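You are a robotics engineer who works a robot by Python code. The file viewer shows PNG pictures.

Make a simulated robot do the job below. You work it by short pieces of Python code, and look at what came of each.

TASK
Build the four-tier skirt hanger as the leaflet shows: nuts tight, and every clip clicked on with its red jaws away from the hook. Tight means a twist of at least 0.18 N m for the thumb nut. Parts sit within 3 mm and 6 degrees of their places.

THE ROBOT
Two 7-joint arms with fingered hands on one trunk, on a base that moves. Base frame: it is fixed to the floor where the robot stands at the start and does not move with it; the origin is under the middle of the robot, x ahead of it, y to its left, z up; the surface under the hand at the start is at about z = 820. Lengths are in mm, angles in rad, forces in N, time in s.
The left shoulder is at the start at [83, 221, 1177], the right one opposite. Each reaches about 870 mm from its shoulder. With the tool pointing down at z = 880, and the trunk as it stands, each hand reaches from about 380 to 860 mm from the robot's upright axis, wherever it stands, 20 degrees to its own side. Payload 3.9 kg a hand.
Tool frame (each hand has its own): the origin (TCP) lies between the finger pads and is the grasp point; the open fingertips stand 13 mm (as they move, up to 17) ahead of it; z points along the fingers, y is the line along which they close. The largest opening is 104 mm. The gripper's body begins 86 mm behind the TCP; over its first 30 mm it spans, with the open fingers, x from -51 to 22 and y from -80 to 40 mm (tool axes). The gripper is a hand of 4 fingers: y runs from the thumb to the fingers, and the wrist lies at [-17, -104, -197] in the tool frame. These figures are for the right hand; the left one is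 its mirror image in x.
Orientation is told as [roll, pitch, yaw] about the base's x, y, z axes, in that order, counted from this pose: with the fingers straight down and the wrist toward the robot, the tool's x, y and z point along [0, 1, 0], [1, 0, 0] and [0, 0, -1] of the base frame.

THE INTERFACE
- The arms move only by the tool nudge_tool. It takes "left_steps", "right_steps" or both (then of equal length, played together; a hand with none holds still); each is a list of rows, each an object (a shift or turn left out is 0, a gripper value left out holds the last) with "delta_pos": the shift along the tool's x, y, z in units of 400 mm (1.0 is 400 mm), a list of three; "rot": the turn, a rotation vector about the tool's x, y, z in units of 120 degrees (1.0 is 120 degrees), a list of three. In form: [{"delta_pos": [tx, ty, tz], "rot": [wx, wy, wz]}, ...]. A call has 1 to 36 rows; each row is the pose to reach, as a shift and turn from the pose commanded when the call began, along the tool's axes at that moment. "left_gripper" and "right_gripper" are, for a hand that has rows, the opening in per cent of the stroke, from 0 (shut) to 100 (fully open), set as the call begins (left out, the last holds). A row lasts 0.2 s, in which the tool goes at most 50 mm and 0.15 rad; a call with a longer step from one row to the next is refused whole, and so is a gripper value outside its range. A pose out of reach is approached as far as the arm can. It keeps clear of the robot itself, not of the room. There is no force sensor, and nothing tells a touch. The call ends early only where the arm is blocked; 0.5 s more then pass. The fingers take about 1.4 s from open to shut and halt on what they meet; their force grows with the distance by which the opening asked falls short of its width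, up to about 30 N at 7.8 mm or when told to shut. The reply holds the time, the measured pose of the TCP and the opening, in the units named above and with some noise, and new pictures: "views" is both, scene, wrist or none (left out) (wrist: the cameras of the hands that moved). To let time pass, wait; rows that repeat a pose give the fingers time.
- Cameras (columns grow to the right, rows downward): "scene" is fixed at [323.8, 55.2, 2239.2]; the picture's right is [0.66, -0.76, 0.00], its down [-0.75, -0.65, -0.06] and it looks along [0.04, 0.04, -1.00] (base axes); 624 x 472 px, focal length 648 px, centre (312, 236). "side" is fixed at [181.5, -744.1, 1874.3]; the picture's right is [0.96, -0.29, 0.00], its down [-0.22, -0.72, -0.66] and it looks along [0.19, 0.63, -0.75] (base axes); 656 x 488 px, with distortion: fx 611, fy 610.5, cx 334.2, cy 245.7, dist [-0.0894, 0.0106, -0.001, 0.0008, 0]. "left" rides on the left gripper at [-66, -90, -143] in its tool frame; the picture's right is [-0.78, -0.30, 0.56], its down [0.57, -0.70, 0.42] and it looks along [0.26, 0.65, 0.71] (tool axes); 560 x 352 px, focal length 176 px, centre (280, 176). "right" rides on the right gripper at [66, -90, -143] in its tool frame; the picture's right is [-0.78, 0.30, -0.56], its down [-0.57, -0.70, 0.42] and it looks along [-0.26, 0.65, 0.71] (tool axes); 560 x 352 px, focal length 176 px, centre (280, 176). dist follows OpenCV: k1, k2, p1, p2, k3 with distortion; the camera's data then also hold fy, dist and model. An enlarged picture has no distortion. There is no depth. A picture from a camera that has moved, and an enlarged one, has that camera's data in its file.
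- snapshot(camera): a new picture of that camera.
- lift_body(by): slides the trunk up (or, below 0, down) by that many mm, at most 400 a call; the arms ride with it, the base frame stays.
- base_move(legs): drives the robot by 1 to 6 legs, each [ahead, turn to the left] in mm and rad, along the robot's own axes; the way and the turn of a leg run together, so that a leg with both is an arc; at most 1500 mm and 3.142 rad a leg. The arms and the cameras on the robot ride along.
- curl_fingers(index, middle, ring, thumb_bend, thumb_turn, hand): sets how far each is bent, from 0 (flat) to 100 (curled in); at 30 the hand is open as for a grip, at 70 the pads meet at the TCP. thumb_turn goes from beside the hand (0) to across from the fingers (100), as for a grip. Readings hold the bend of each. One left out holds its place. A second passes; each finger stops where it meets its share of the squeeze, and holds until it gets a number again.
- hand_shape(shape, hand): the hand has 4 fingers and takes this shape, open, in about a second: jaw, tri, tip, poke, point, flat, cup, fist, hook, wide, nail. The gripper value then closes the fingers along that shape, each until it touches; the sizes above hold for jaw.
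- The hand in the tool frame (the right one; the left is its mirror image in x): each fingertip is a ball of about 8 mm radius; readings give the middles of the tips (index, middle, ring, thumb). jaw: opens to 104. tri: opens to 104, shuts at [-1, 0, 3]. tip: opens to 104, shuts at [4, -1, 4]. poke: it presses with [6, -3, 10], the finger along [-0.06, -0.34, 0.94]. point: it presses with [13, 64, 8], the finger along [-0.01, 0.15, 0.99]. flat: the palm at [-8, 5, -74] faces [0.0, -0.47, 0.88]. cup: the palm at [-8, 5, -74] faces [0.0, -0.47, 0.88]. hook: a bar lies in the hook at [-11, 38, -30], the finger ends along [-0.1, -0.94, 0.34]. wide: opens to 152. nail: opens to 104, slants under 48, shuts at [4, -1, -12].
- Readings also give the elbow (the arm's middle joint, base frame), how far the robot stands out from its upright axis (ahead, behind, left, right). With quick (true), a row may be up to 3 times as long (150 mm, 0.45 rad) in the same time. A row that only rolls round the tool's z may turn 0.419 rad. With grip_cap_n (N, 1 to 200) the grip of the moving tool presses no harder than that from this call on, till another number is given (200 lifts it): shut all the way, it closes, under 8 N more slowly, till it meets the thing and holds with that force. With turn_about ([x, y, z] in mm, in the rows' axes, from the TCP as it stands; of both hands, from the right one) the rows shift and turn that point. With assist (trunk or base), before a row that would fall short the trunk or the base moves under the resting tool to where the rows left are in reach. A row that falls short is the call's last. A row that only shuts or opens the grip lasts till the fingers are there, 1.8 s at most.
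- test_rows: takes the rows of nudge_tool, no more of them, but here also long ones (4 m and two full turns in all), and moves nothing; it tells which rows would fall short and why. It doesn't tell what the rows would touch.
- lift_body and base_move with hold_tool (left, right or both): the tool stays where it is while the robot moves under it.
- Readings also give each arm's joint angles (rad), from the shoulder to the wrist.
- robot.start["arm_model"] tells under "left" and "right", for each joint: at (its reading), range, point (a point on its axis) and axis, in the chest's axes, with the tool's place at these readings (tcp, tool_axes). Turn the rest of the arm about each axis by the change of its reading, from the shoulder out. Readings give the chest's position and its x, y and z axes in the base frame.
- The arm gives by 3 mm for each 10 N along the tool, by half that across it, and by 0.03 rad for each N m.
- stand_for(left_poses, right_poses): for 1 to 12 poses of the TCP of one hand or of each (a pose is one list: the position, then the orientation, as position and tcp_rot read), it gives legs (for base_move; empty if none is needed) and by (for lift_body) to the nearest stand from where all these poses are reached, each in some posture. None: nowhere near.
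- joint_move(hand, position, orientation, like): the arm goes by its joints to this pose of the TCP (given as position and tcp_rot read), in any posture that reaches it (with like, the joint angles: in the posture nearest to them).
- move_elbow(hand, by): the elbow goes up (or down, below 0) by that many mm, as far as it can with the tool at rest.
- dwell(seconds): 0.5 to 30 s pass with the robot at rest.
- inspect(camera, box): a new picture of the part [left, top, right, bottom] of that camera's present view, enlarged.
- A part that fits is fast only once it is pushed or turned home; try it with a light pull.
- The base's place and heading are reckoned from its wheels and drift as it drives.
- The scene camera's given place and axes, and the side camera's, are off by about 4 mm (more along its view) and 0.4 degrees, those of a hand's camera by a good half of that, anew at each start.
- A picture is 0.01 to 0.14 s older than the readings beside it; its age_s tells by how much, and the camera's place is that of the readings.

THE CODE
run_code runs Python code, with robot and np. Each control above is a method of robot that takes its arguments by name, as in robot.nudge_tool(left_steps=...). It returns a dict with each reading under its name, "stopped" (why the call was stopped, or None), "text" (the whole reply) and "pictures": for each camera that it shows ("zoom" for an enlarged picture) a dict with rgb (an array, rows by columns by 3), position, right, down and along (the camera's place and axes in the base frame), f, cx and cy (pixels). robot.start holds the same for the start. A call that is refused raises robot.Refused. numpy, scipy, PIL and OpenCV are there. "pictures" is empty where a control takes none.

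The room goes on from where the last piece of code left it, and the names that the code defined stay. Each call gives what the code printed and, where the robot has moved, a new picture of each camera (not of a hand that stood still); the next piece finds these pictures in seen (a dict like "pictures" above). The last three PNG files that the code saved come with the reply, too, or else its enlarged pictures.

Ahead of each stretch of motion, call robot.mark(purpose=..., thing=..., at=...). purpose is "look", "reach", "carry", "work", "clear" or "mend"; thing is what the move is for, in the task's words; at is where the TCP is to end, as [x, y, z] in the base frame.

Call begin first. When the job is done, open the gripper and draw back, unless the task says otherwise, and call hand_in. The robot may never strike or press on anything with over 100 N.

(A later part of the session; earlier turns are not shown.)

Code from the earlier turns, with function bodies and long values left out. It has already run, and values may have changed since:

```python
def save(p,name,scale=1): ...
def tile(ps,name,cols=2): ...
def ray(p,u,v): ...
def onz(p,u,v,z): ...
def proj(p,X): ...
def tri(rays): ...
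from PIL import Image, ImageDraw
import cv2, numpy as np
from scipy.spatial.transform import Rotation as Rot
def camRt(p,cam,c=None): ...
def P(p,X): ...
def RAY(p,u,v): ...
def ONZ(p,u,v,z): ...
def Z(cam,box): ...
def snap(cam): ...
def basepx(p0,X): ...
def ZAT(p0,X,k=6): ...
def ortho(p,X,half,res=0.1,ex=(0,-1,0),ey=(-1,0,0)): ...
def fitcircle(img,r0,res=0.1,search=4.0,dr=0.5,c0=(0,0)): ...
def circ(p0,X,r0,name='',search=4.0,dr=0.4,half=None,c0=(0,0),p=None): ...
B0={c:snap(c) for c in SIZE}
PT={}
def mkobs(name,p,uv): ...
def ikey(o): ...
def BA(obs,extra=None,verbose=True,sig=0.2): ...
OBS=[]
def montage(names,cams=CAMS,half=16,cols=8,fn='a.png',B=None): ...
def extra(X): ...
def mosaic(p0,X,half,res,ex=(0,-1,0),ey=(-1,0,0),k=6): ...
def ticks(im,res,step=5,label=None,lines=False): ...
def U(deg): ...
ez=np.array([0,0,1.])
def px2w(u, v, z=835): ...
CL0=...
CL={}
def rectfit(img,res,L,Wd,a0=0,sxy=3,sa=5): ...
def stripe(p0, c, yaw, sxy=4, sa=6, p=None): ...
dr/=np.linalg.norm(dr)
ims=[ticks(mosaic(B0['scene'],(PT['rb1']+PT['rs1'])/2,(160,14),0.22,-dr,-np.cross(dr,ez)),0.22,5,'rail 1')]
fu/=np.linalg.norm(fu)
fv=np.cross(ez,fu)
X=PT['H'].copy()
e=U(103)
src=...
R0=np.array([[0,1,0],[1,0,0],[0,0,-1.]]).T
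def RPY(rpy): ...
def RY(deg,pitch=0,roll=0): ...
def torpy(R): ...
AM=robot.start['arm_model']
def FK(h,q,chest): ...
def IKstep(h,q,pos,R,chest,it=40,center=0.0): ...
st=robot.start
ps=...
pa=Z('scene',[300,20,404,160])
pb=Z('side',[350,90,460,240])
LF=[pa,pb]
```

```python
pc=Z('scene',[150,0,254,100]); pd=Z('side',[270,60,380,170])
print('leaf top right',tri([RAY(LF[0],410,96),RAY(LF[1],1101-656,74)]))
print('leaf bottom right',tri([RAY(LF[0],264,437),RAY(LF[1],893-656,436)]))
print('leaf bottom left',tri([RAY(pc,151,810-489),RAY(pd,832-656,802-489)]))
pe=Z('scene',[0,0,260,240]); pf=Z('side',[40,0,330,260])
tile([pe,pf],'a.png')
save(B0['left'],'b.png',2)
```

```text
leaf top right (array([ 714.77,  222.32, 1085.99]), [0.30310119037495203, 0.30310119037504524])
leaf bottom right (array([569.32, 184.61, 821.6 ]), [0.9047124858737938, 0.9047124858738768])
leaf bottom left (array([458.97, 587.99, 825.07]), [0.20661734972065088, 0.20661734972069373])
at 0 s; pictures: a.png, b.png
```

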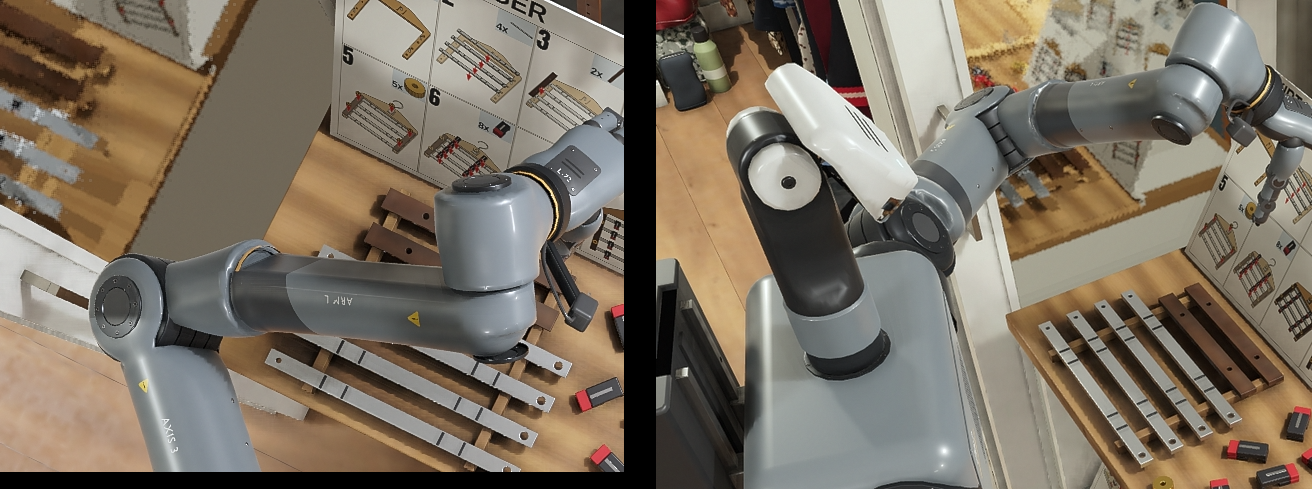

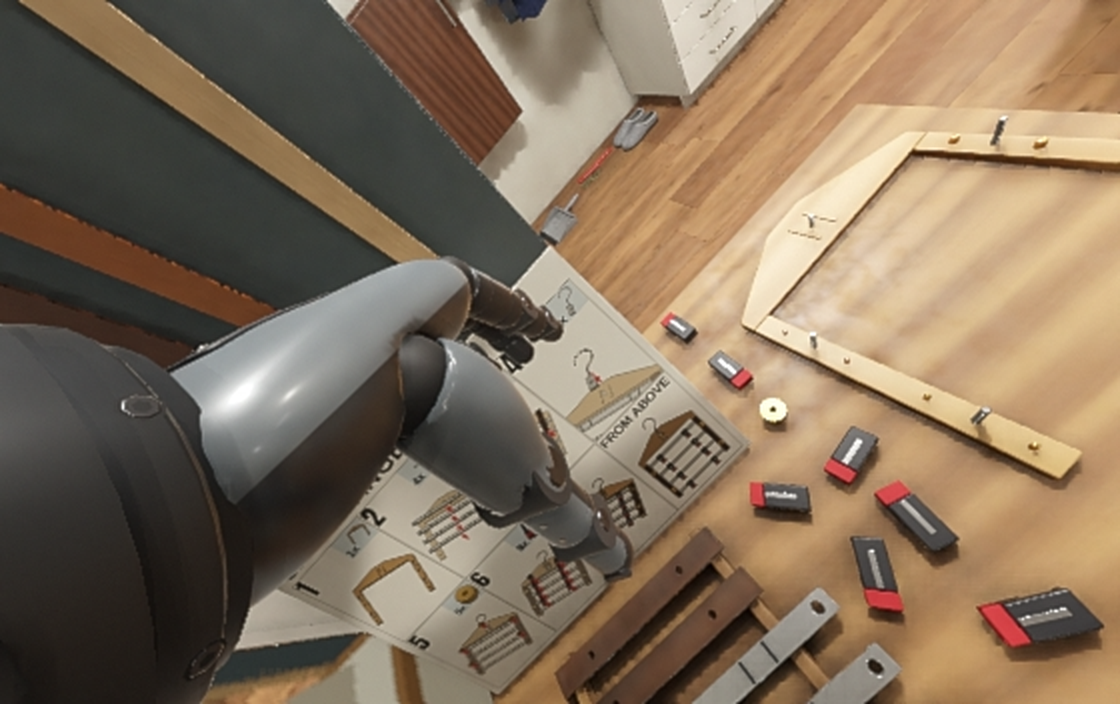

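```python
A=ONZ(pe,333,133,823); Bm=ONZ(pe,208,72,823); print(A,Bm,(A+Bm)/2,np.linalg.norm(A-Bm))
print('table left edge',ONZ(pf,1008-656,313,822),ONZ(pf,1186-656,248,822),'mirror image',ONZ(pf,1215-656,180,822),ONZ(pf,1003-656,245,822))
print('handle',tri([RAY(pe,25,277),RAY(pf,940-656,108)]))
print('door frame/mirror',ONZ(pe,0,205,822))
print('table corners',ONZ(B0['scene'],473,358,822),ONZ(B0['scene'],567,154,822))
src='''
ST=dict(robot.start); CMD={h:(np.array(ST[h+'_position'],float),RPY(ST[h+'_tcp_rot'])) for h in('left','right')} if 'CMD' not in globals() else CMD
from scipy.spatial.transform import Slerp
def rows_for(h,poses):
    p0,Rr=CMD[h]
    return [dict(delta_pos=[float(x) for x in Rr.T@(np.asarray(p)-p0)/400],rot=[float(x) for x in Rot.from_matrix(Rr.T@R).as_rotvec()/np.radians(120)]) for p,R in poses]
def ang(Ra,Rb): return float(np.linalg.norm(Rot.from_matrix(Ra.T@Rb).as_rotvec()))
def path(start,wps,v=40,w=0.13,blend=25,vend=None,n=None,v0=12):
    """start=(p,R); wps list of (p,R); corners rounded; speed ramps at both ends. returns poses (one per row)"""
    pts=[np.asarray(start[0],float)]+[np.asarray(p,float) for p,_ in wps]; Rs=[start[1]]+[R for _,R in wps]
    K=60; dense=[];dR=[]
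    for i in range(len(pts)-1):
        sl=Slerp([0,1],Rot.from_matrix([Rs[i],Rs[i+1]]))
        L=max(np.linalg.norm(pts[i+1]-pts[i]),ang(Rs[i],Rs[i+1])*v/w,1e-3); k=max(2,int(L/0.5)); s=np.arange(k)/k
        dense.append(pts[i]+s[:,None]*(pts[i+1]-pts[i])); dR.append(sl(s).as_quat())
    dense=np.vstack(dense+[pts[-1][None]]); q=np.vstack(dR+[Rot.from_matrix(Rs[-1]).as_quat()[None]])
    for i in range(1,len(q)):
        if q[i]@q[i-1]<0: q[i]=-q[i]
    if blend>0 and len(pts)>2:
        N=len(dense); cs=np.vstack([np.zeros((1,7)),np.cumsum(np.c_[dense,q],0)]); i=np.arange(N); hw=np.minimum(np.minimum(i,N-1-i),int(blend/0.5))
        sm=(cs[i+hw+1]-cs[i-hw])/(2*hw+1)[:,None]; dense,q=sm[:,:3],sm[:,3:]
    rq=Rot.from_quat(q); dl=np.maximum(np.linalg.norm(np.diff(dense,axis=0),axis=1),(rq[:-1].inv()*rq[1:]).magnitude()*v/w)+1e-9
    s=np.r_[0,np.cumsum(dl)]; vend=vend or v0; sm_=(s[1:]+s[:-1])/2
    vel=np.minimum(v,np.minimum(np.sqrt(v0**2+2*12*sm_),np.sqrt(vend**2+2*8*(s[-1]-sm_))))
    t=np.r_[0,np.cumsum(dl/vel)]; nn=max(int(np.ceil(t[-1])),n or 1); out=[]
    for tt in np.linspace(0,t[-1],nn+1)[1:]:
        f=np.interp(tt,t,np.arange(len(t))); i=min(int(f),len(t)-2); a=f-i
        out.append((dense[i]*(1-a)+dense[i+1]*a,Rot.from_quat(q[i]*(1-a)+q[i+1]*a).as_matrix()))
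    return out
def test(h,poses):
    k=max(1,int(np.ceil(len(poses)/36))); poses=poses[::-1][::k][::-1]
    r=robot.test_rows(**{h+'_steps':rows_for(h,poses)}); return r
def sim(h,poses,q=None,chest=None,every=1,pr=True):
    q=np.array(ST[h+'_joint angles']) if q is None else q; chest=np.array(ST['chest position']) if chest is None else chest
    for i,(p,R) in enumerate(poses):
        q,e,ea,pts=IKstep(h,q,p,R,chest)
        if pr and (i%every==every-1 or i==len(poses)-1 or e>2): print(i,p.round(),round(np.degrees(torpy(R)[2])),q,'elbow',pts[3].round(),'wr',pts[5].round(),'ERR %.0f %.2f'%(e,ea) if e>1 or ea>.01 else '')
    return q
'''
open('lib5.py','w').write(src); exec(src)
CMD['left']=(CMD['left'][0],RY(0)); CMD['right']=(CMD['right'][0],RY(0))
rc1=(PT['rb1']+PT['rs1'])/2; print(rc1)
pl={i:(PT['L%d'%i]+PT['R%d'%i])/2 for i in range(1,5)}; print(pl)
ps=path(CMD['left'],[(rc1+[0,0,70],RY(15.2)),(rc1,RY(15.2))])
q=sim('left',ps,every=3); print(test('left',ps)['text'])
ps2=path(ps[-1],[(rc1+[0,0,70],RY(15.2)),(pl[1]+[0,0,70],RY(18.3)),(pl[1],RY(18.3))])
sim('left',ps2,q,every=3); print(test('left',ps+ps2)['text'])
```

```text
[461.67 586.97 823.  ] [421.28 740.17 823.  ] [441.48 663.57 823.  ] 158.43071700628624
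table left edge [182.06 529.   822.  ] [464.01 600.01 822.  ] mirror image [553.42 759.82 822.  ] [197.52 689.48 822.  ]
handle (array([ 156.37,  597.66, 1114.45]), [0.08714318176922069, 0.08714318176919443])
door frame/mirror [154.55 814.95 822.  ]
table corners [ 415.8  -335.21  822.  ] [ 893.42 -203.86  822.  ]
[267.02 320.17 843.48]
{1: array([696.4 , -53.2 , 841.08]), 2: array([634.78, -73.74, 841.09]), 3: array([573.25, -94.15, 841.06]), 4: array([ 511.42, -114.56,  841.07])}
2 [ 475.  268. 1071.] 4 [ 0.31  1.11  0.02  2.47  0.97 -1.75  0.9 ] elbow [ 163.  478. 1064.] wr [ 370.  279. 1268.] 
3 [ 446.  276. 1049.] 5 [ 0.23  0.78  0.07  2.47  0.72 -1.96  0.73] elbow [160. 425. 982.] wr [ 365.  297. 1237.] ERR 24 0.07
4 [ 416.  283. 1026.] 7 [ 0.1   0.65  0.09  2.47  0.57 -1.97  0.64] elbow [127. 400. 948.] wr [ 357.  314. 1198.] ERR 51 0.14
5 [ 386.  291. 1003.] 9 [ 0.29 -0.36  0.18  2.47 -0.47 -1.97 -0.36] elbow [170. 121. 919.] wr [ 317.  285. 1185.] ERR 37 0.06
6 [356. 298. 981.] 10 [ 0.13 -0.36  0.13  2.47 -0.43 -1.97 -0.33] elbow [130. 123. 906.] wr [ 314.  288. 1148.] ERR 55 0.15
7 [326. 306. 958.] 12 [-0.07 -0.36  0.09  2.47 -0.37 -1.94 -0.3 ] elbow [ 82. 124. 900.] wr [ 304.  292. 1105.] ERR 78 0.28
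8 [296. 313. 936.] 14 [-0.38 -0.36 -0.01  2.47 -0.3  -1.78 -0.26] elbow [  5. 119. 909.] wr [ 274.  292. 1043.] ERR 118 0.37
9 [272. 319. 910.] 15 [-0.66 -0.34 -0.05  2.47 -0.16 -1.6  -0.26] elbow [-61. 114. 934.] wr [227. 299. 988.] ERR 150 0.42
10 [267. 320. 881.] 15 [-0.75 -0.33 -0.03  2.47 -0.06 -1.49 -0.25] elbow [-82. 114. 946.] wr [204. 308. 969.] ERR 140 0.38
11 [267. 320. 859.] 15 [-0.84 -0.32 -0.06  2.47 -0.03 -1.36 -0.23] elbow [-100.  112.  959.] wr [188. 305. 957.] ERR 129 0.32
12 [267. 320. 843.] 15 [-0.87 -0.32 -0.07  2.47 -0.02 -1.29 -0.22] elbow [-107.  111.  964.] wr [181. 304. 953.] ERR 116 0.28
left hand would fall short: row 4, 5, 6, 7, 8, 9, 10, 11, 12, 13 (row 4: joint 4, 6 at its end (1 is at the shoulder); short by 17.0 mm and 0.017 rad; the last pose is in reach with the trunk moved by 50.0 mm; with assist the robot looks for a place from which the rows are in reach)
left fingertips at the last pose, as now bent (base frame): [[327.0, 324.0, 840.0], [322.0, 347.0, 839.0], [316.0, 370.0, 843.0], [209.0, 305.0, 842.0]]
0 [267. 320. 861.] 15 [-0.83 -0.32 -0.06  2.47 -0.03 -1.37 -0.23] elbow [-99. 112. 958.] wr [190. 305. 958.] ERR 131 0.33
1 [267. 320. 889.] 15 [-0.72 -0.34 -0.02  2.47 -0.08 -1.53 -0.27] elbow [-75. 115. 941.] wr [211. 309. 975.] ERR 141 0.40
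2 [284. 305. 913.] 15 [-0.55 -0.34 -0.1   2.47 -0.27 -1.67 -0.23] elbow [-36. 118. 921.] wr [ 254.  283. 1015.] ERR 124 0.40
3 [313. 280. 913.] 16 [-0.48 -0.33 -0.24  2.47 -0.41 -1.67 -0.11] elbow [-20. 119. 915.] wr [ 275.  245. 1044.] ERR 95 0.31
4 [342. 255. 913.] 16 [-0.4  -0.32 -0.33  2.47 -0.52 -1.67 -0.03] elbow [ -2. 121. 910.] wr [ 286.  220. 1071.] ERR 61 0.21
5 [371. 229. 913.] 16 [-0.32 -0.31 -0.38  2.47 -0.59 -1.68  0.06] elbow [ 16. 123. 905.] wr [ 292.  202. 1095.] ERR 28 0.12
8 [459. 153. 912.] 17 [ 0.27  0.71 -0.69  2.41  0.13 -1.83  1.23] elbow [170. 394. 958.] wr [ 354.  140. 1109.] 
11 [546.  77. 912.] 17 [ 0.68  0.61 -0.89  2.05  0.29 -1.78  1.4 ] elbow [273. 348. 998.] wr [ 441.   63. 1108.] 
14 [633.   2. 911.] 18 [ 0.95  0.38 -0.97  1.57  0.36 -1.65  1.41] elbow [ 332.  265. 1033.] wr [ 529.  -14. 1108.] 
17 [696. -53. 879.] 18 [ 1.14  0.13 -1.05  1.04  0.41 -1.41  1.4 ] elbow [ 349.  181. 1063.] wr [ 592.  -70. 1076.] 
19 [696. -53. 841.] 18 [ 1.11  0.1  -1.09  0.96  0.39 -1.33  1.42] elbow [ 342.  174. 1052.] wr [ 592.  -70. 1038.] 
left hand would fall short: row 4, 5, 6, 7, 8, 9, 10, 11, 12, 13, 14, 15, 16, 17, 18, 19, 20, 21 (row 4: joint 4, 6 at its end (1 is at the shoulder); short by 17.0 mm and 0.017 rad; another posture of the arm reaches the last pose; with assist the robot looks for a place from which the rows are in reach)
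left fingertips at the last pose, as now bent (base frame): [[756.0, -46.0, 838.0], [750.0, -24.0, 837.0], [742.0, -1.0, 841.0], [639.0, -72.0, 840.0]]
at 0 s; pictures: scene, side
```

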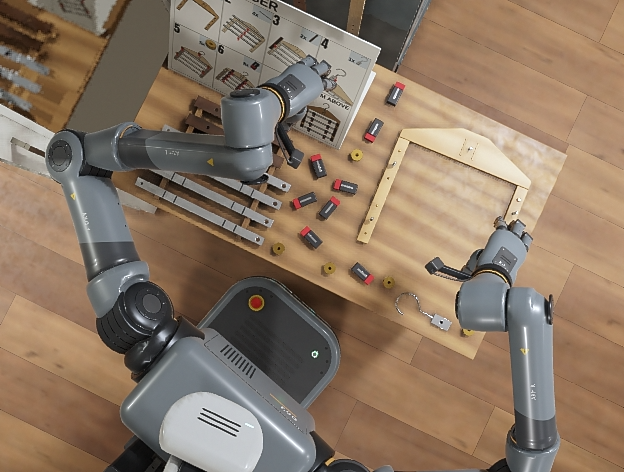

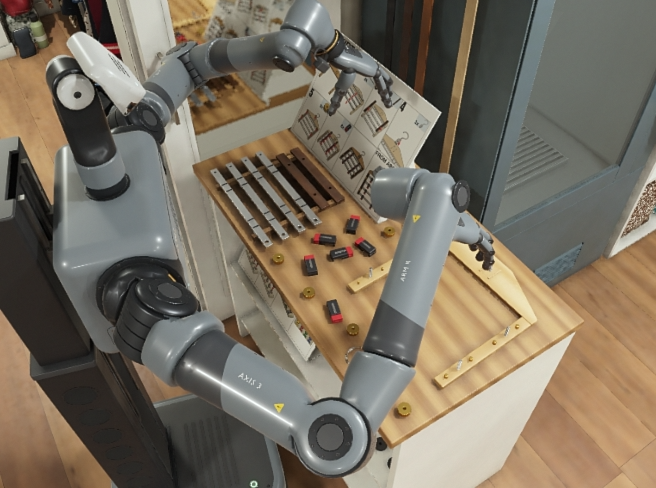

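```python
rd=(PT['rb4']-PT['rb1'])/3
RC={i:(PT['rb1']+PT['rs1'])/2+rd*(i-1) for i in range(1,5)}
SC={1:(PT['s1a']+PT['s1b'])/2,2:(PT['s2a']+PT['s2b'])/2}
def pose6(p,y): return [float(x) for x in p]+[0.,0.,float(np.radians(y))]
L=[pose6(RC[1],15.2),pose6(RC[1]+[0,0,50],15.2),pose6(RC[4],15.2),pose6(pl[1],18.3),pose6(pl[4],18.3)]
print(robot.stand_for(left_poses=L)['text'])
for i,j in[(1,4),(2,3),(3,2),(4,1)]:
    L=[pose6(RC[i],15.2),pose6(RC[i]+[0,0,50],15.2),pose6(pl[j],18.3),pose6(pl[j]+[0,0,40],18.3)]
    print(i,j,robot.stand_for(left_poses=L)['text'])
ch0=np.array(ST['chest position'])
def reach(h,p,R,dz,seeds):
    best=None
    for q0 in seeds:
        q,e,ea,pts=IKstep(h,q0,p,R,ch0+[0,0,dz],it=60)
        rg=np.array(AM[h]['range']); m=np.minimum(q-rg[:,0],rg[:,1]-q).min()
        if e<1 and ea<.01 and (best is None or m>best[0]): best=(m,q,pts)
    return best
seedsL=[np.array(ST['left_joint angles']),np.array([0,.6,0,2,0.5,-1.4,.9]),np.array([-.5,1,0.5,2.2,0.5,-1.,.5]),np.array([.9,.3,-1,1.2,.4,-1.4,1.4])]
for dz in [0,60,120,160,200,240,280]:
    s=''
    for nm,p,y in [('r%d'%i,RC[i]+[0,0,45],15.2) for i in range(1,5)]+[('p%d'%i,pl[i],18.3) for i in (4,3,2,1)]+[('s1',SC[1]+[0,0,45],15.2),('sL',(PT['LA']+PT['LB'])/2-[0,0,17],-71.6),('sR',(PT['RA']+PT['RB'])/2-[0,0,17],-71.6)]:
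        b=reach('left',p,RY(y),dz,seedsL); s+=' %s:%s'%(nm,'%.2f'%b[0] if b else ' -- ')
    print(dz,s)
```

```text
legs: [[0.0, -1.107], [167.7, 0.0], [0.0, 1.107]]
by: 0.0
1 4 legs: [[0.0, -1.571], [75.0, 0.0], [0.0, 1.571]]
by: 0.0
2 3 legs: [[0.0, -1.571], [75.0, 0.0], [0.0, 1.571]]
by: 0.0
3 2 legs: [[0.0, -0.262]]
by: 0.0
4 1 legs: [[0.0, -1.107], [167.7, 0.0], [0.0, 1.107]]
by: 0.0
0  r1: --  r2: --  r3: --  r4: --  p4:0.54 p3:0.60 p2:0.53 p1:0.55 s1:0.10 sL:0.73 sR: -- 
60  r1: --  r2: --  r3: --  r4:0.11 p4:0.59 p3:0.51 p2:0.55 p1:0.45 s1:0.20 sL:0.83 sR: -- 
120  r1:0.06 r2:0.11 r3:0.17 r4:0.24 p4:0.55 p3:0.50 p2:0.44 p1:0.25 s1:0.34 sL:0.95 sR: -- 
160  r1:0.18 r2:0.22 r3:0.28 r4:0.35 p4:0.46 p3:0.43 p2:0.34 p1: --  s1:0.45 sL:1.05 sR: -- 
200  r1:0.32 r2:0.36 r3:0.41 r4:0.48 p4:0.39 p3:0.33 p2:0.16 p1: --  s1:0.57 sL:1.04 sR: -- 
240  r1:0.46 r2:0.50 r3:0.55 r4:0.62 p4:0.28 p3:0.14 p2: --  p1: --  s1:0.71 sL:0.93 sR: -- 
280  r1:0.62 r2:0.65 r3:0.71 r4:0.78 p4:0.08 p3: --  p2: --  p1: --  s1:0.86 sL:0.78 sR: --
at 0 s; pictures: scene, side
```

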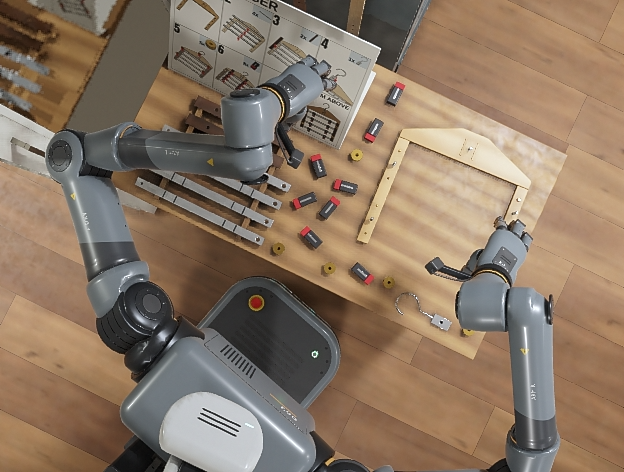

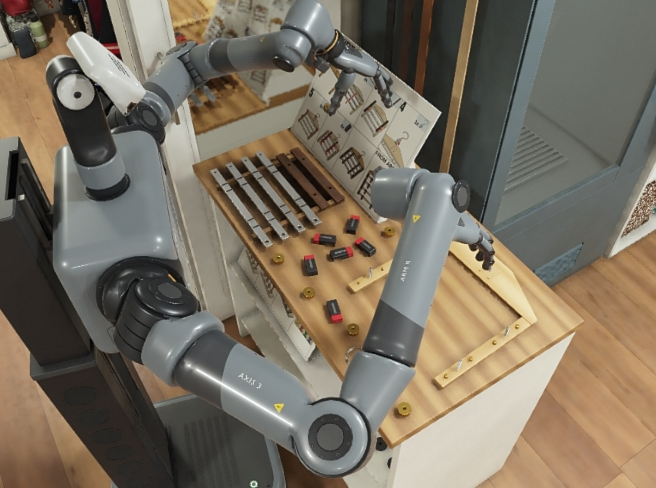

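```python
def wristpt(h,p,y): 
    return np.asarray(p)+RY(y)@np.array([17 if h=='left' else -17,-104,-197.])
# reach limits from the model
for q4 in [0.1,0.3,0.5,0.7,1,2,2.2,2.3,2.4,2.5]:
    q=np.array([.8,.4,-.8,q4,.3,-1.4,1.2]); _,_,pts,_=FK('left',q,ch0); print(q4,round(np.linalg.norm(pts[5]-pts[1])),end='; ')
print()
sL=(PT['LA']+PT['LB'])/2-[0,0,17]; sR=(PT['RA']+PT['RB'])/2-[0,0,17]
WL=[wristpt('left',RC[i]+[0,0,40],15.2) for i in (1,4)]+[wristpt('left',pl[i],18.3) for i in(4,1)]+[wristpt('left',SC[1]+[0,0,40],15.2),wristpt('left',sL,-71.6),wristpt('left',sR,-71.6)]
def shoulders(x,y,hd,dz):
    Rz=Rot.from_euler('z',hd,degrees=True).as_matrix()
    return [np.array([x,y,0])+Rz@np.array([83,s*221,1177+dz]) for s in(1,-1)]
def yawspan(sh,p,lo=325,hi=625):
    ph=np.radians(np.arange(0,360,3)); w=np.asarray(p)+np.c_[105*np.cos(ph),105*np.sin(ph),np.full(len(ph),197)]
    d=np.linalg.norm(w-sh,axis=1); return 3*int(((d>lo)&(d<hi)).sum())
ut=U(15.15); vt=U(105.15)
res=[]
for u in (0,20,40):
  for v in range(-280,1,20):
    for hd in range(-15,31,5):
      for dz in range(-60,200,20):
        o=ut*u+vt*v; sl,sr=shoulders(o[0],o[1],hd,dz); d=np.array([np.linalg.norm(w-sl) for w in WL])
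        m=min(d.min()-315,630-d.max())
        if m>0: res.append((round(m),u,v,hd,dz,yawspan(sl,PT['H']),yawspan(sr,PT['H']),yawspan(sr,PT['RA']),yawspan(sl,PT['LA'])))
res.sort(key=lambda r:-(min(r[0],25)*4+max(r[5],r[6])))
for r in res[:25]: print(r)
pa=Z('scene',[190,260,350,400]); pb=Z('side',[150,230,420,488]); tile([pa,pb],'a.png')
```

```text
0.1 636; 0.3 637; 0.5 632; 0.7 621; 1 593; 2 411; 2.2 362; 2.3 336; 2.4 309; 2.5 282; 
(29, 40, -280, -15, 160, 225, 0, 63, 360)
(26, 40, -240, -15, 140, 225, 0, 87, 360)
(30, 40, -200, -15, 120, 222, 0, 105, 360)
(26, 40, -180, -15, 100, 222, 0, 117, 360)
(36, 40, -260, -15, 160, 219, 0, 69, 360)
(35, 40, -220, -15, 140, 219, 0, 93, 360)
(43, 40, -240, -15, 160, 213, 0, 75, 360)
(41, 40, -180, -15, 120, 213, 0, 108, 360)
(20, 40, -220, -15, 120, 231, 0, 102, 360)
(47, 40, -280, -15, 180, 210, 0, 39, 360)
(19, 40, -260, -15, 140, 234, 0, 84, 360)
(30, 40, -260, -10, 140, 210, 0, 111, 360)
(45, 40, -200, -15, 140, 210, 0, 96, 360)
(29, 40, -200, -10, 100, 210, 0, 138, 360)
(23, 40, -280, -10, 140, 216, 0, 105, 360)
(23, 40, -240, -10, 120, 216, 0, 123, 360)
(27, 20, -260, -15, 140, 207, 0, 48, 360)
(28, 20, -220, -15, 120, 207, 0, 78, 360)
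(51, 40, -220, -15, 160, 207, 0, 78, 360)
(33, 40, -220, -10, 120, 207, 0, 126, 360)
(24, 20, -200, -15, 100, 210, 0, 90, 360)
(40, 40, -280, -10, 160, 204, 0, 90, 360)
(53, 40, -260, -15, 180, 204, 0, 48, 360)
(39, 40, -240, -10, 140, 204, 0, 114, 360)
(29, 40, -160, -15, 120, 204, 0, 108, 360)
at 0 s; pictures: a.png
```

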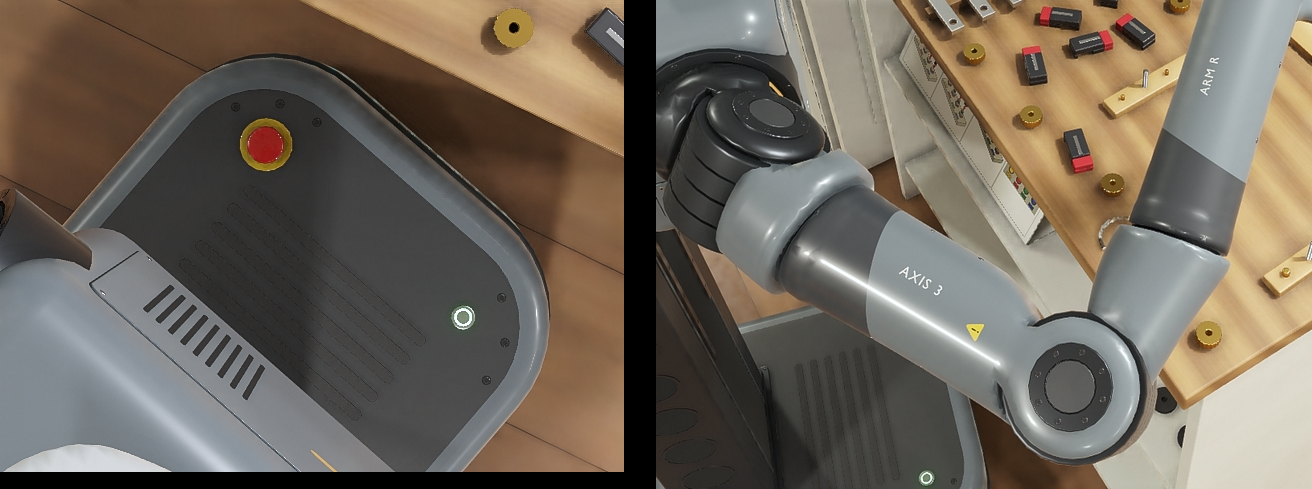

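```python
src='''
def IKw(h,q,p,R,chest,Rc,it=40):
    q,e,ea,pts=IKstep(h,q,Rc.T@(np.asarray(p)-chest),Rc.T@R,np.zeros(3),it)
    return q,e,ea,pts@Rc.T+chest
def margin(h,q):
    rg=np.array(AM[h]['range']); m=np.minimum(q-rg[:,0],rg[:,1]-q); return m.min(),int(m.argmin())+1
def sim(h,poses,q=None,chest=None,Rc=None,every=1,pr=True):
    q=np.array(ST[h+'_joint angles']) if q is None else q; chest=np.array(ST['chest position']) if chest is None else chest
    Rc=np.array(ST['chest axes']).T if Rc is None else Rc; worst=(9,0,0)
    for i,(p,R) in enumerate(poses):
        q,e,ea,pts=IKw(h,q,p,R,chest,Rc); m,j=margin(h,q)
        if e>1 or ea>.01: m=-e-ea*100
        if m<worst[0]: worst=(round(float(m),2),j,i)
        if pr and (i%every==every-1 or i==len(poses)-1): print(i,p.round(),round(np.degrees(torpy(R)[2])),q,'elbow',pts[3].round(),'ERR %.0f %.2f'%(e,ea) if e>1 or ea>.01 else '')
    return q,worst
'''
open('lib6.py','w').write(src); exec(src)
def stand(u,v,hd,dz):
    o=ut*u+vt*v; return o+[0,0,1172.7+dz],Rot.from_euler('z',hd,degrees=True).as_matrix()
def carry(h,q,a,ya,b,yb,ch,Rc,up=45):
    ps=path((a,RY(ya)),[(a+[0,0,up],RY(ya)),((a+b)/2+[0,0,up],RY((ya+yb)/2)),(b+[0,0,up],RY(yb)),(b,RY(yb))],v=50,w=.2)
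    q,e,ea,_=IKw(h,q,a,RY(ya),ch,Rc,80)
    return sim(h,ps,q,ch,Rc,pr=False)
qL=np.array(ST['left_joint angles']); qR=np.array(ST['right_joint angles'])
for u,v,hd,dz in[(45,-200,15,120),(45,-200,10,100),(45,-180,12,120),(45,-240,10,100),(45,-200,15,80)]:
    ch,Rc=stand(u,v,hd,dz); print(u,v,hd,dz)
    print(' rails',[carry('left',qL,RC[i],15.2,pl[j],18.3,ch,Rc)[1] for i,j in[(1,1),(4,4)]],'strips',[carry('left',qL,SC[i],15.2,s,-71.6,ch,Rc)[1] for i,s in[(1,sL),(2,sR)]])
    for dz2 in (dz,20):
        ch,Rc=stand(u,v,hd,dz2)
        print('  dz',dz2,'hook',carry('right',qR,PT['HK'],13,PT['H']-[0,0,12],-71.6,ch,Rc)[1],carry('right',qR,PT['HK'],193,PT['H']-[0,0,12],108.3,ch,Rc)[1],carry('left',qL,PT['HK'],13,PT['H']-[0,0,12],-71.6,ch,Rc)[1])
        for h,n,q0 in[('left','LA',qL),('left','LB',qL),('left','H',qL),('right','H',qR),('right','RA',qR),('right','RB',qR)]:
            y0=0 if h=='left' else 30; X=PT[n].copy(); X[2]-=4; qq,e,ea,_=IKw(h,q0,X,RY(y0),ch,Rc,80); lim=[]
            for s in(-1,1):
                q=qq; y=y0
                while abs(y-y0)<200:
                    q,e,ea,_=IKw(h,q,X,RY(y+s*10),ch,Rc,25)
                    if e>1 or ea>.01 or margin(h,q)[0]<.1 or q[3]<.45: break
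                    y+=s*10
                lim.append(y)
            print('   ',h,n,lim,end='')
        print()
```

```text
45 -200 15 120
 rails [(0.15, 4, 2), (0.24, 4, 5)] strips [(0.47, 4, 4), (0.49, 4, 5)]
  dz 120 hook (-128.83, 4, 11) (-77.58, 3, 0) (-35.58, 4, 12)
    left LA [-140, 90]    left LB [-70, 60]    left H [-50, 50]    right H [-30, 30]    right RA [-110, 40]    right RB [20, 60]
  dz 20 hook (-33.72, 4, 1) (-376.03, 1, 12) (0.18, 6, 0)
    left LA [-200, 60]    left LB [-200, 50]    left H [-70, 70]    right H [-50, 40]    right RA [-140, 30]    right RB [-40, 40]
45 -200 10 100
 rails [(0.07, 4, 3), (0.15, 4, 5)] strips [(0.39, 4, 4), (0.39, 4, 6)]
  dz 100 hook (-126.9, 4, 10) (-44.72, 3, 12) (0.26, 6, 1)
    left LA [-200, 80]    left LB [-70, 60]    left H [-70, 70]    right H [-20, 30]    right RA [-100, 30]    right RB [10, 60]
  dz 20 hook (-37.13, 4, 12) (-20.38, 3, 12) (0.21, 6, 0)
    left LA [-200, 60]    left LB [0, 0]    left H [-80, 80]    right H [-40, 30]    right RA [-110, 30]    right RB [-170, 40]
45 -180 12 120
 rails [(0.11, 4, 2), (0.22, 4, 5)] strips [(0.42, 4, 4), (0.45, 4, 5)]
  dz 120 hook (-78.52, 5, 11) (-44.74, 3, 12) (-27.99, 4, 12)
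    left LA [-150, 90]    left LB [-70, 60]    left H [-60, 50]    right H [-30, 30]    right RA [-100, 30]    right RB [10, 60]
  dz 20 hook (-120.1, 4, 1) (-14.15, 3, 12) (0.1, 6, 1)
    left LA [-200, 60]    left LB [-200, 0]    left H [-80, 70]    right H [-50, 30]    right RA [-120, 30]    right RB [-40, 40]
45 -240 10 100
 rails [(0.13, 4, 4), (0.15, 4, 6)] strips [(0.45, 4, 4), (0.41, 4, 6)]
  dz 100 hook (-132.53, 4, 11) (-53.12, 3, 12) (0.35, 6, 1)
    left LA [-200, 80]    left LB [-60, 60]    left H [-70, 80]    right H [-10, 30]    right RA [-90, 40]    right RB [20, 70]
  dz 20 hook (-127.27, 4, 12) (-30.66, 3, 12) (0.07, 6, 1)
    left LA [-200, 60]    left LB [0, 0]    left H [-90, 90]    right H [-30, 40]    right RA [-100, 40]    right RB [-170, 50]
45 -200 15 80
 rails [(0.05, 4, 3), (0.14, 4, 5)] strips [(0.39, 4, 4), (0.41, 4, 6)]
  dz 80 hook (-124.31, 4, 11) (-423.46, 1, 12) (-15.52, 4, 12)
    left LA [-190, 70]    left LB [-60, 60]    left H [-60, 60]    right H [-40, 40]    right RA [-120, 30]    right RB [10, 60]
  dz 20 hook (-33.72, 4, 1) (-376.03, 1, 12) (0.18, 6, 0)
    left LA [-200, 60]    left LB [-200, 50]    left H [-70, 70]    right H [-50, 40]    right RA [-140, 30]    right RB [-40, 40]
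at 0 s; pictures: none, as the robot has not moved
```

```python
X,e=tri([RAY(pa,463,317),RAY(pb,926-656,478)]); print('button',X,e)
o=np.array([-3.8,-1.4,0])
for (u,v) in [(240,56),(300,62),(200,75),(540,270),(549,310),(540,360),(430,160),(110,172),(490,430)]:
    Y=ONZ(pa,u,v,X[2]-40); print(Y,round(np.linalg.norm((Y-o)[:2])))
print('table front u',ONZ(pa,305,0,822)@ut,ONZ(pa,623,155,822)@ut)
# cabinet side wall, front edge seen from the side camera: upper end just under the top
pc=Z('side',[330,380,480,488]); pd=Z('side',[180,150,330,400]); tile([pc,pd],'a.png')
for u,v in[(905-656,198),(905-656,95)]: print([ (z,round(ONZ(pb,u,v,z)@ut),round(ONZ(pb,u,v,z)@vt)) for z in(0,100,400,800)])
```

```text
button [ 145.15 -120.36  252.27] [0.9210605677473508, 0.921060567747444]
[188.11 188.97 212.27] 270
[220.35 143.39 212.27] 267
[150.67 205.33 212.27] 258
[ 221.39 -149.45  212.27] 269
[ 199.18 -179.61  212.27] 270
[ 159.27 -203.16  212.27] 259
[231.09  -6.74 212.27] 235
[ 29.18 209.03 212.27] 213
[  81.08 -210.11  212.27] 225
table front u 310.90966826103437 310.46021176391696
[(0, 339, 447), (100, 320, 383), (400, 263, 188), (800, 187, -70)]
[(0, 453, 678), (100, 428, 601), (400, 352, 370), (800, 252, 62)]
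at 0 s; pictures: a.png
```

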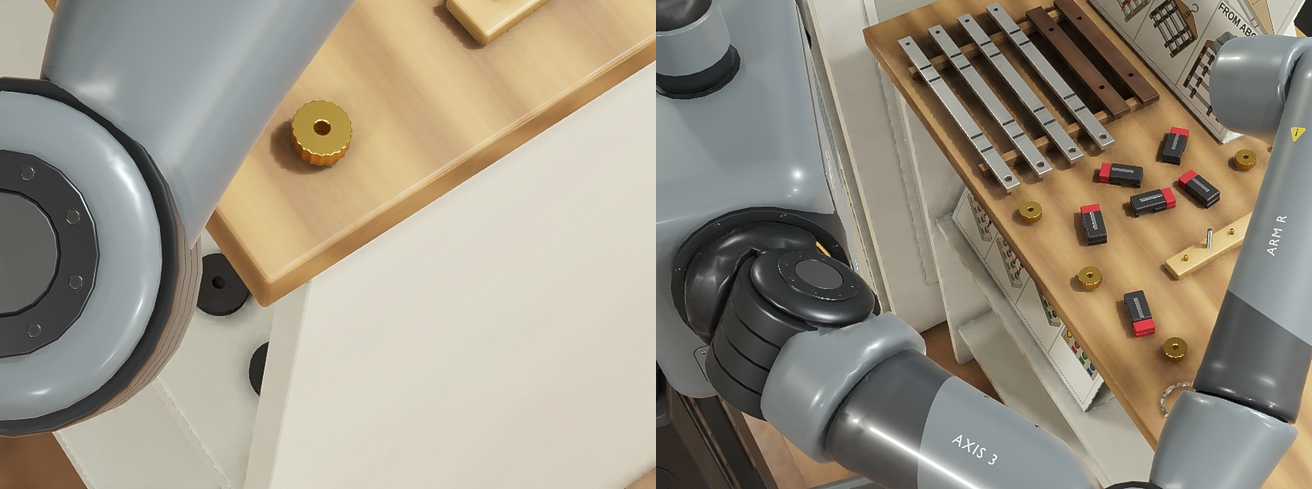

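```python
robot.mark(purpose='reach',thing='rails and hanger frame',at=[560,170,1235])
r=robot.lift_body(by=115); print(r['text'])
r=robot.base_move(legs=[[0,-1.085],[204,0],[0,1.281]]); print(r['text']); ST.update(r)
```

```text
time: 2.0
left_position: [540.0, 253.4, 1233.1]
left_tcp_rot: [0.001, 0.002, 0.0]
left_opening: 103.6
left_shape: jaw
left_bend: [30.0, 30.0, 30.0, 30.0, 98.0]
left_fingertips: [[-11.4, 59.4, 2.6], [11.1, 59.9, 4.1], [35.8, 59.7, 0.6], [0.3, -59.7, 1.0]]
left_joint angles: [0.682, 1.26, -0.243, 2.236, 1.143, -1.632, 0.887]
left_elbow: [215.4, 480.2, 1254.0]
right_position: [559.9, -153.8, 1193.2]
right_tcp_rot: [-0.001, -0.001, 0.002]
right_opening: 103.3
right_shape: jaw
right_bend: [30.0, 30.0, 30.0, 30.0, 98.0]
right_fingertips: [[11.8, 59.1, 3.0], [-11.4, 60.4, 3.7], [-35.1, 59.9, -0.3], [0.1, -60.1, 0.6]]
right_joint angles: [1.004, 1.121, -0.532, 1.888, -2.066, 1.573, -2.346]
right_elbow: [275.3, -438.2, 1272.3]
trunk travel left (down, up): [-740.0, 200.0]
robot x, y, heading: [-3.8, -1.4, -0.004]
stands out: [637.0, 235.0, 555.0, 518.0]
chest position: [-0.7, -1.5, 1290.3]
chest axes: [[1.0, 0.0, -0.0002], [0.0, 1.0, 0.0], [0.0002, 0.0, 1.0]]
time: 10.8
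left_position: [647.9, -399.1, 1234.1]
left_tcp_rot: [0.001, -0.001, -0.817]
left_opening: 103.6
left_shape: jaw
left_bend: [30.0, 30.0, 30.0, 30.0, 98.0]
left_fingertips: [[-11.4, 59.4, 2.6], [11.1, 59.9, 4.1], [35.8, 59.7, 0.6], [0.3, -59.7, 1.0]]
left_joint angles: [0.684, 1.26, -0.241, 2.238, 1.143, -1.634, 0.888]
left_elbow: [587.1, -6.5, 1252.9]
right_position: [366.0, -691.4, 1192.6]
right_tcp_rot: [0.0, 0.001, -0.816]
right_opening: 103.7
right_shape: jaw
right_bend: [30.0, 30.0, 30.0, 30.0, 98.0]
right_fingertips: [[11.8, 59.1, 3.0], [-11.4, 60.4, 3.7], [-35.1, 59.9, -0.3], [0.1, -60.1, 0.6]]
right_joint angles: [1.005, 1.122, -0.534, 1.888, -2.065, 1.573, -2.346]
right_elbow: [-33.5, -683.0, 1273.7]
trunk travel left (down, up): [-742.0, 198.0]
robot x, y, heading: [95.8, -180.5, -0.815]
stands out: [637.0, 240.0, 555.0, 518.0]
chest position: [95.0, -179.3, 1289.3]
chest axes: [[0.6847, -0.7288, -0.0002], [0.7288, 0.6847, 0.0], [0.0001, -0.0001, 1.0]]
stopped in leg 3: the robot was blocked (the scanner: something stands in the base's way); the commanded pose is now the measured one
at 11 s; pictures: scene, right, left, side
```

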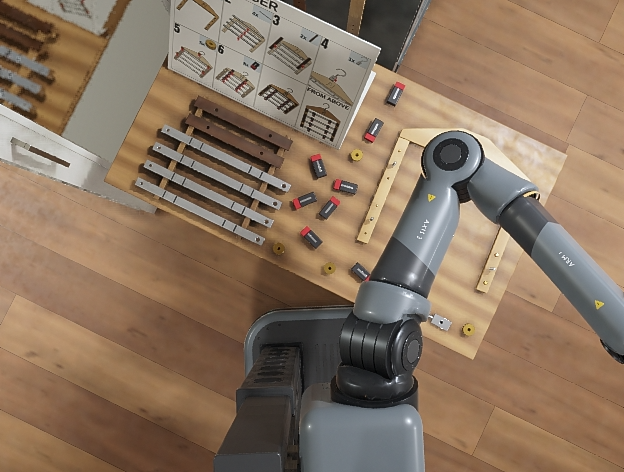

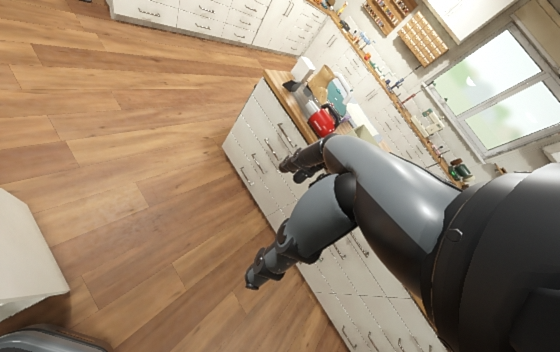

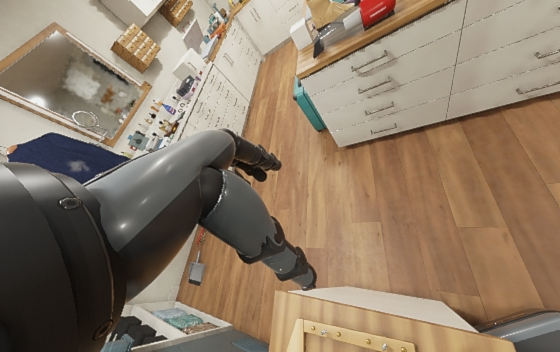

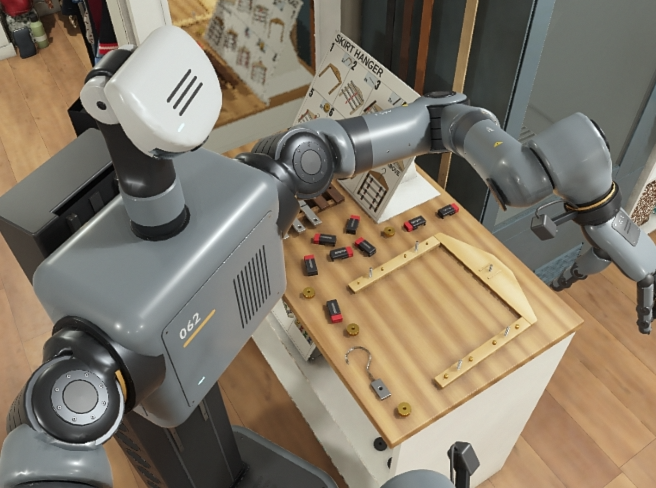

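```python
for u,v,hd,dz in[(50,-143,5,117),(50,-143,5,150),(50,-143,10,150),(30,-140,5,135),(30,-140,0,135)]:
    ch,Rc=stand(u,v,hd,dz); print(u,v,hd,dz)
    print(' rails',[carry('left',qL,RC[i],15.2,pl[j],18.3,ch,Rc,35)[1] for i,j in[(1,1),(4,4)]],'strips',[carry('left',qL,SC[i],15.2,s,-71.6,ch,Rc)[1] for i,s in[(1,sL),(2,sR)]])
    for dz2 in (dz,20):
        ch,Rc=stand(u,v,hd,dz2)
        print('  dz',dz2,'hook',carry('left',qL,PT['HK'],13,PT['H']-[0,0,12],-71.6,ch,Rc)[1])
        for h,n,q0 in[('left','LA',qL),('left','LB',qL),('left','H',qL),('right','H',qR),('right','RA',qR),('right','RB',qR)]:
            y0=-10 if h=='left' else 10; X=PT[n].copy(); X[2]-=4; qq,e,ea,_=IKw(h,q0,X,RY(y0),ch,Rc,80); lim=[]
            for s in(-1,1):
                q=qq; y=y0
                while abs(y-y0)<200:
                    q,e,ea,_=IKw(h,q,X,RY(y+s*10),ch,Rc,25)
                    if e>1 or ea>.01 or margin(h,q)[0]<.1 or q[3]<.45: break
                    y+=s*10
                lim.append(y)
            print('   ',h,n,lim,end='')
        print()
tile([Z('scene',[230,260,420,400]),Z('side',[200,330,420,488]),Z('right',[0,170,200,352]),Z('left',[380,250,560,352])],'a.png')
```

```text
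50 -143 5 117
 rails [(0.04, 4, 2), (0.18, 4, 4)] strips [(0.32, 4, 4), (0.36, 4, 5)]
  dz 117 hook (0.24, 6, 1)
    left LA [-210, 80]    left LB [-80, 50]    left H [-70, 60]    right H [-20, 30]    right RA [-90, 30]    right RB [0, 60]
  dz 20 hook (0.04, 6, 0)
    left LA [-210, 50]    left LB [-10, -10]    left H [-90, 80]    right H [-40, 30]    right RA [-110, 30]    right RB [-190, 30]
50 -143 5 150
 rails [(0.13, 4, 2), (0.28, 4, 4)] strips [(0.4, 4, 4), (0.44, 4, 5)]
  dz 150 hook (-18.3, 4, 12)
    left LA [-200, 90]    left LB [-90, 60]    left H [-60, 50]    right H [-10, 20]    right RA [-90, 30]    right RB [10, 60]
  dz 20 hook (0.04, 6, 0)
    left LA [-210, 50]    left LB [-10, -10]    left H [-90, 80]    right H [-40, 30]    right RA [-110, 30]    right RB [-190, 30]
50 -143 10 150
 rails [(0.16, 4, 2), (0.31, 4, 4)] strips [(0.43, 4, 4), (0.41, 2, 16)]
  dz 150 hook (-46.01, 4, 12)
    left LA [-140, 100]    left LB [-210, 60]    left H [-50, 30]    right H [-20, 30]    right RA [-100, 30]    right RB [10, 80]
  dz 20 hook (0.04, 6, 1)
    left LA [-210, 50]    left LB [-210, 40]    left H [-80, 70]    right H [-50, 30]    right RA [-120, 30]    right RB [-50, 40]
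30 -140 5 135
 rails [(0.12, 4, 1), (0.27, 4, 4)] strips [(0.41, 4, 4), (0.46, 4, 5)]
  dz 135 hook (-30.67, 4, 12)
    left LA [-150, 90]    left LB [-80, 60]    left H [-50, 40]    right H [0, 20]    right RA [-80, 20]    right RB [10, 70]
  dz 20 hook (0.05, 6, 1)
    left LA [-210, 50]    left LB [-210, 40]    left H [-80, 70]    right H [-30, 30]    right RA [-100, 20]    right RB [-190, 30]
30 -140 0 135
 rails [(0.1, 4, 2), (0.24, 4, 4)] strips [(0.38, 4, 4), (0.41, 4, 5)]
  dz 135 hook (-10.61, 4, 12)
    left LA [-200, 90]    left LB [-90, 60]    left H [-70, 50]    right H [10, 10]    right RA [-70, 20]    right RB [10, 80]
  dz 20 hook (0.05, 6, 0)
    left LA [-210, 50]    left LB [-10, -10]    left H [-90, 80]    right H [-20, 20]    right RA [-90, 20]    right RB [-190, 30]
at 11 s; pictures: a.png
```

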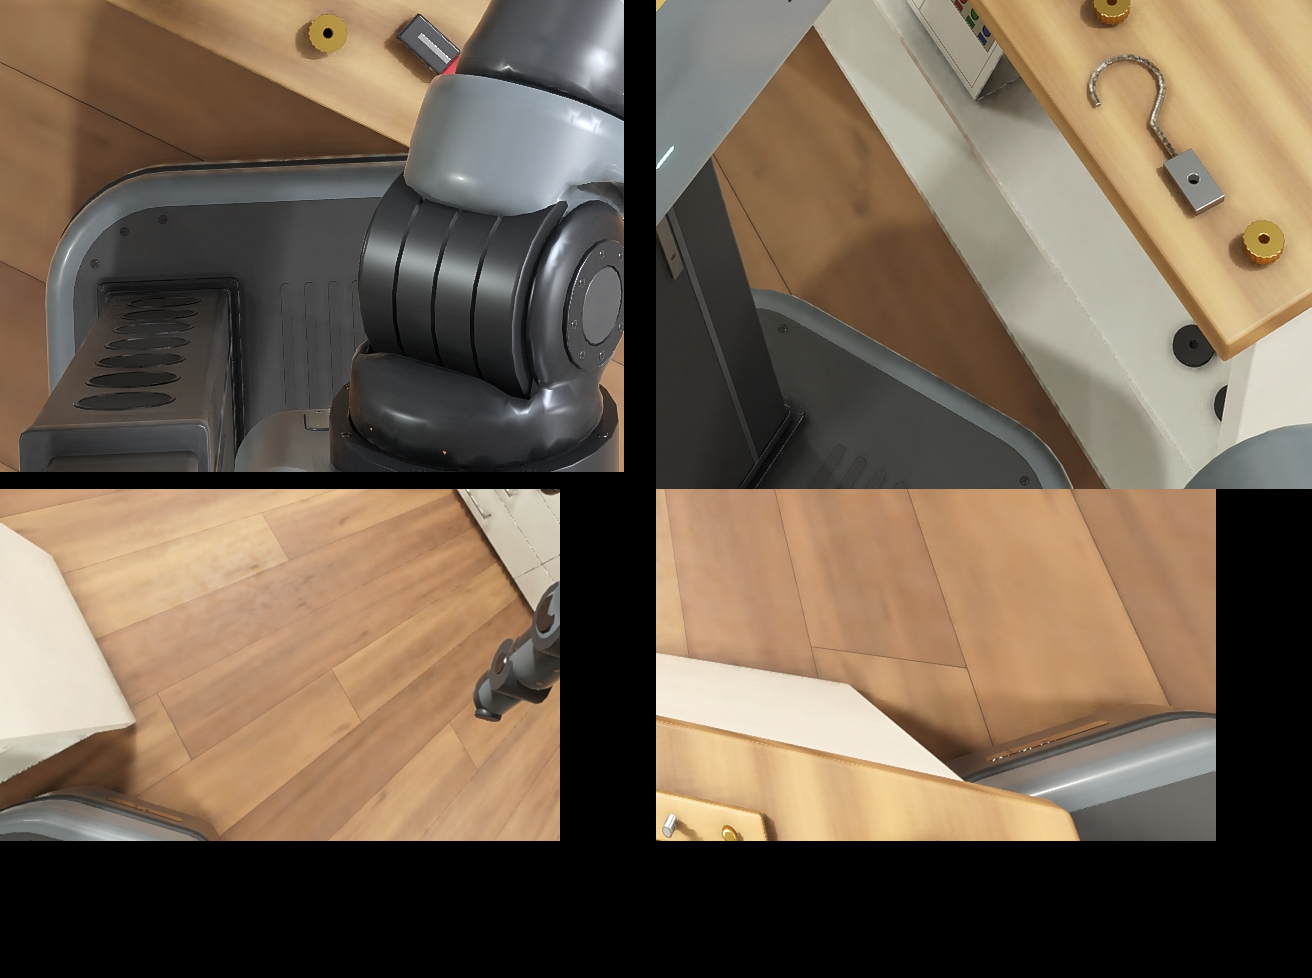

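```python
B1={c:snap(c) for c in ('scene','side')}
tl=np.array([714.8,222.3,1086.]); br=np.array([569.3,184.6,823.]); bl=np.array([459.,588.,823.])
ex=(br-bl)/np.linalg.norm(br-bl); ey=(br-tl); ey-=ex*(ey@ex); Hh=np.linalg.norm(ey); ey/=Hh
im=mosaic(B1['scene'],(br+bl)/2-ey*Hh/2,(212,152),0.28,ex,ey); Image.fromarray(im).save('a.png')
PT['rs2']=PT['rs1']+rd; PT['rs3']=PT['rs1']+2*rd
ims=[]
for n,r0 in [('rs1',3.2),('rs2',3.2),('rs3',3.2),('rs4',3.2),('s1a',3.7),('s1b',3.7),('s2a',3.7),('s2b',3.7),('N5',3.5),('HK',3.8),('RB',2.05),('R4',2.7),('R3',2.7)]:
    q=circ(B1['scene'],PT[n],r0,n,search=1.2,dr=0.2,half=8); ims.append(q['im']); print(n,q['Y']-PT[n])
    if n not in('HK','rs1'): OBS.append({k:q[k] for k in('name','cam','pose','n','f')})
    if n in('rs2','rs3'): PT[n]=q['Y']
for n,r0 in [('H',2.05),('LA',2.05),('HK',3.8),('L1',1.2),('L2',1.2)]:
    q=circ(B1['side'],PT[n],r0,n,search=.6,dr=0.1,half=8); ims.append(q['im']); print(n,q['Y']-PT[n]); OBS.append({k:q[k] for k in('name','cam','pose','n','f')})
tile(ims,'b.png',6)
for k in CL:
    for cam in('side','left','right'):
        if 'o_'+cam in CL[k] and not(cam=='side' and k in(1,2)): OBS.append(CL[k]['o_'+cam])
```

```text
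rs1 [-0.08  0.    0.  ]
rs2 [-0.08 -0.08  0.  ]
rs3 [-0.12 -0.04  0.  ]
rs4 [-0.08 -0.16  0.  ]
s1a [-0.08 -0.16  0.  ]
s1b [-0.2  -0.12  0.  ]
s2a [-0.2  -0.16  0.  ]
s2b [-0.16 -0.12  0.  ]
N5 [-0.08 -0.12  0.  ]
HK [0.   0.16 0.  ]
RB [-0.08  0.08  0.  ]
R4 [ 0.08 -0.44  0.  ]
R3 [-0.12 -0.16  0.  ]
H [ 0.04 -0.2   0.  ]
LA [0.2  0.04 0.  ]
HK [-0.04  0.56  0.  ]
L1 [0.12 0.48 0.  ]
L2 [0.08 0.36 0.  ]
at 11 s; pictures: a.png, b.png
```

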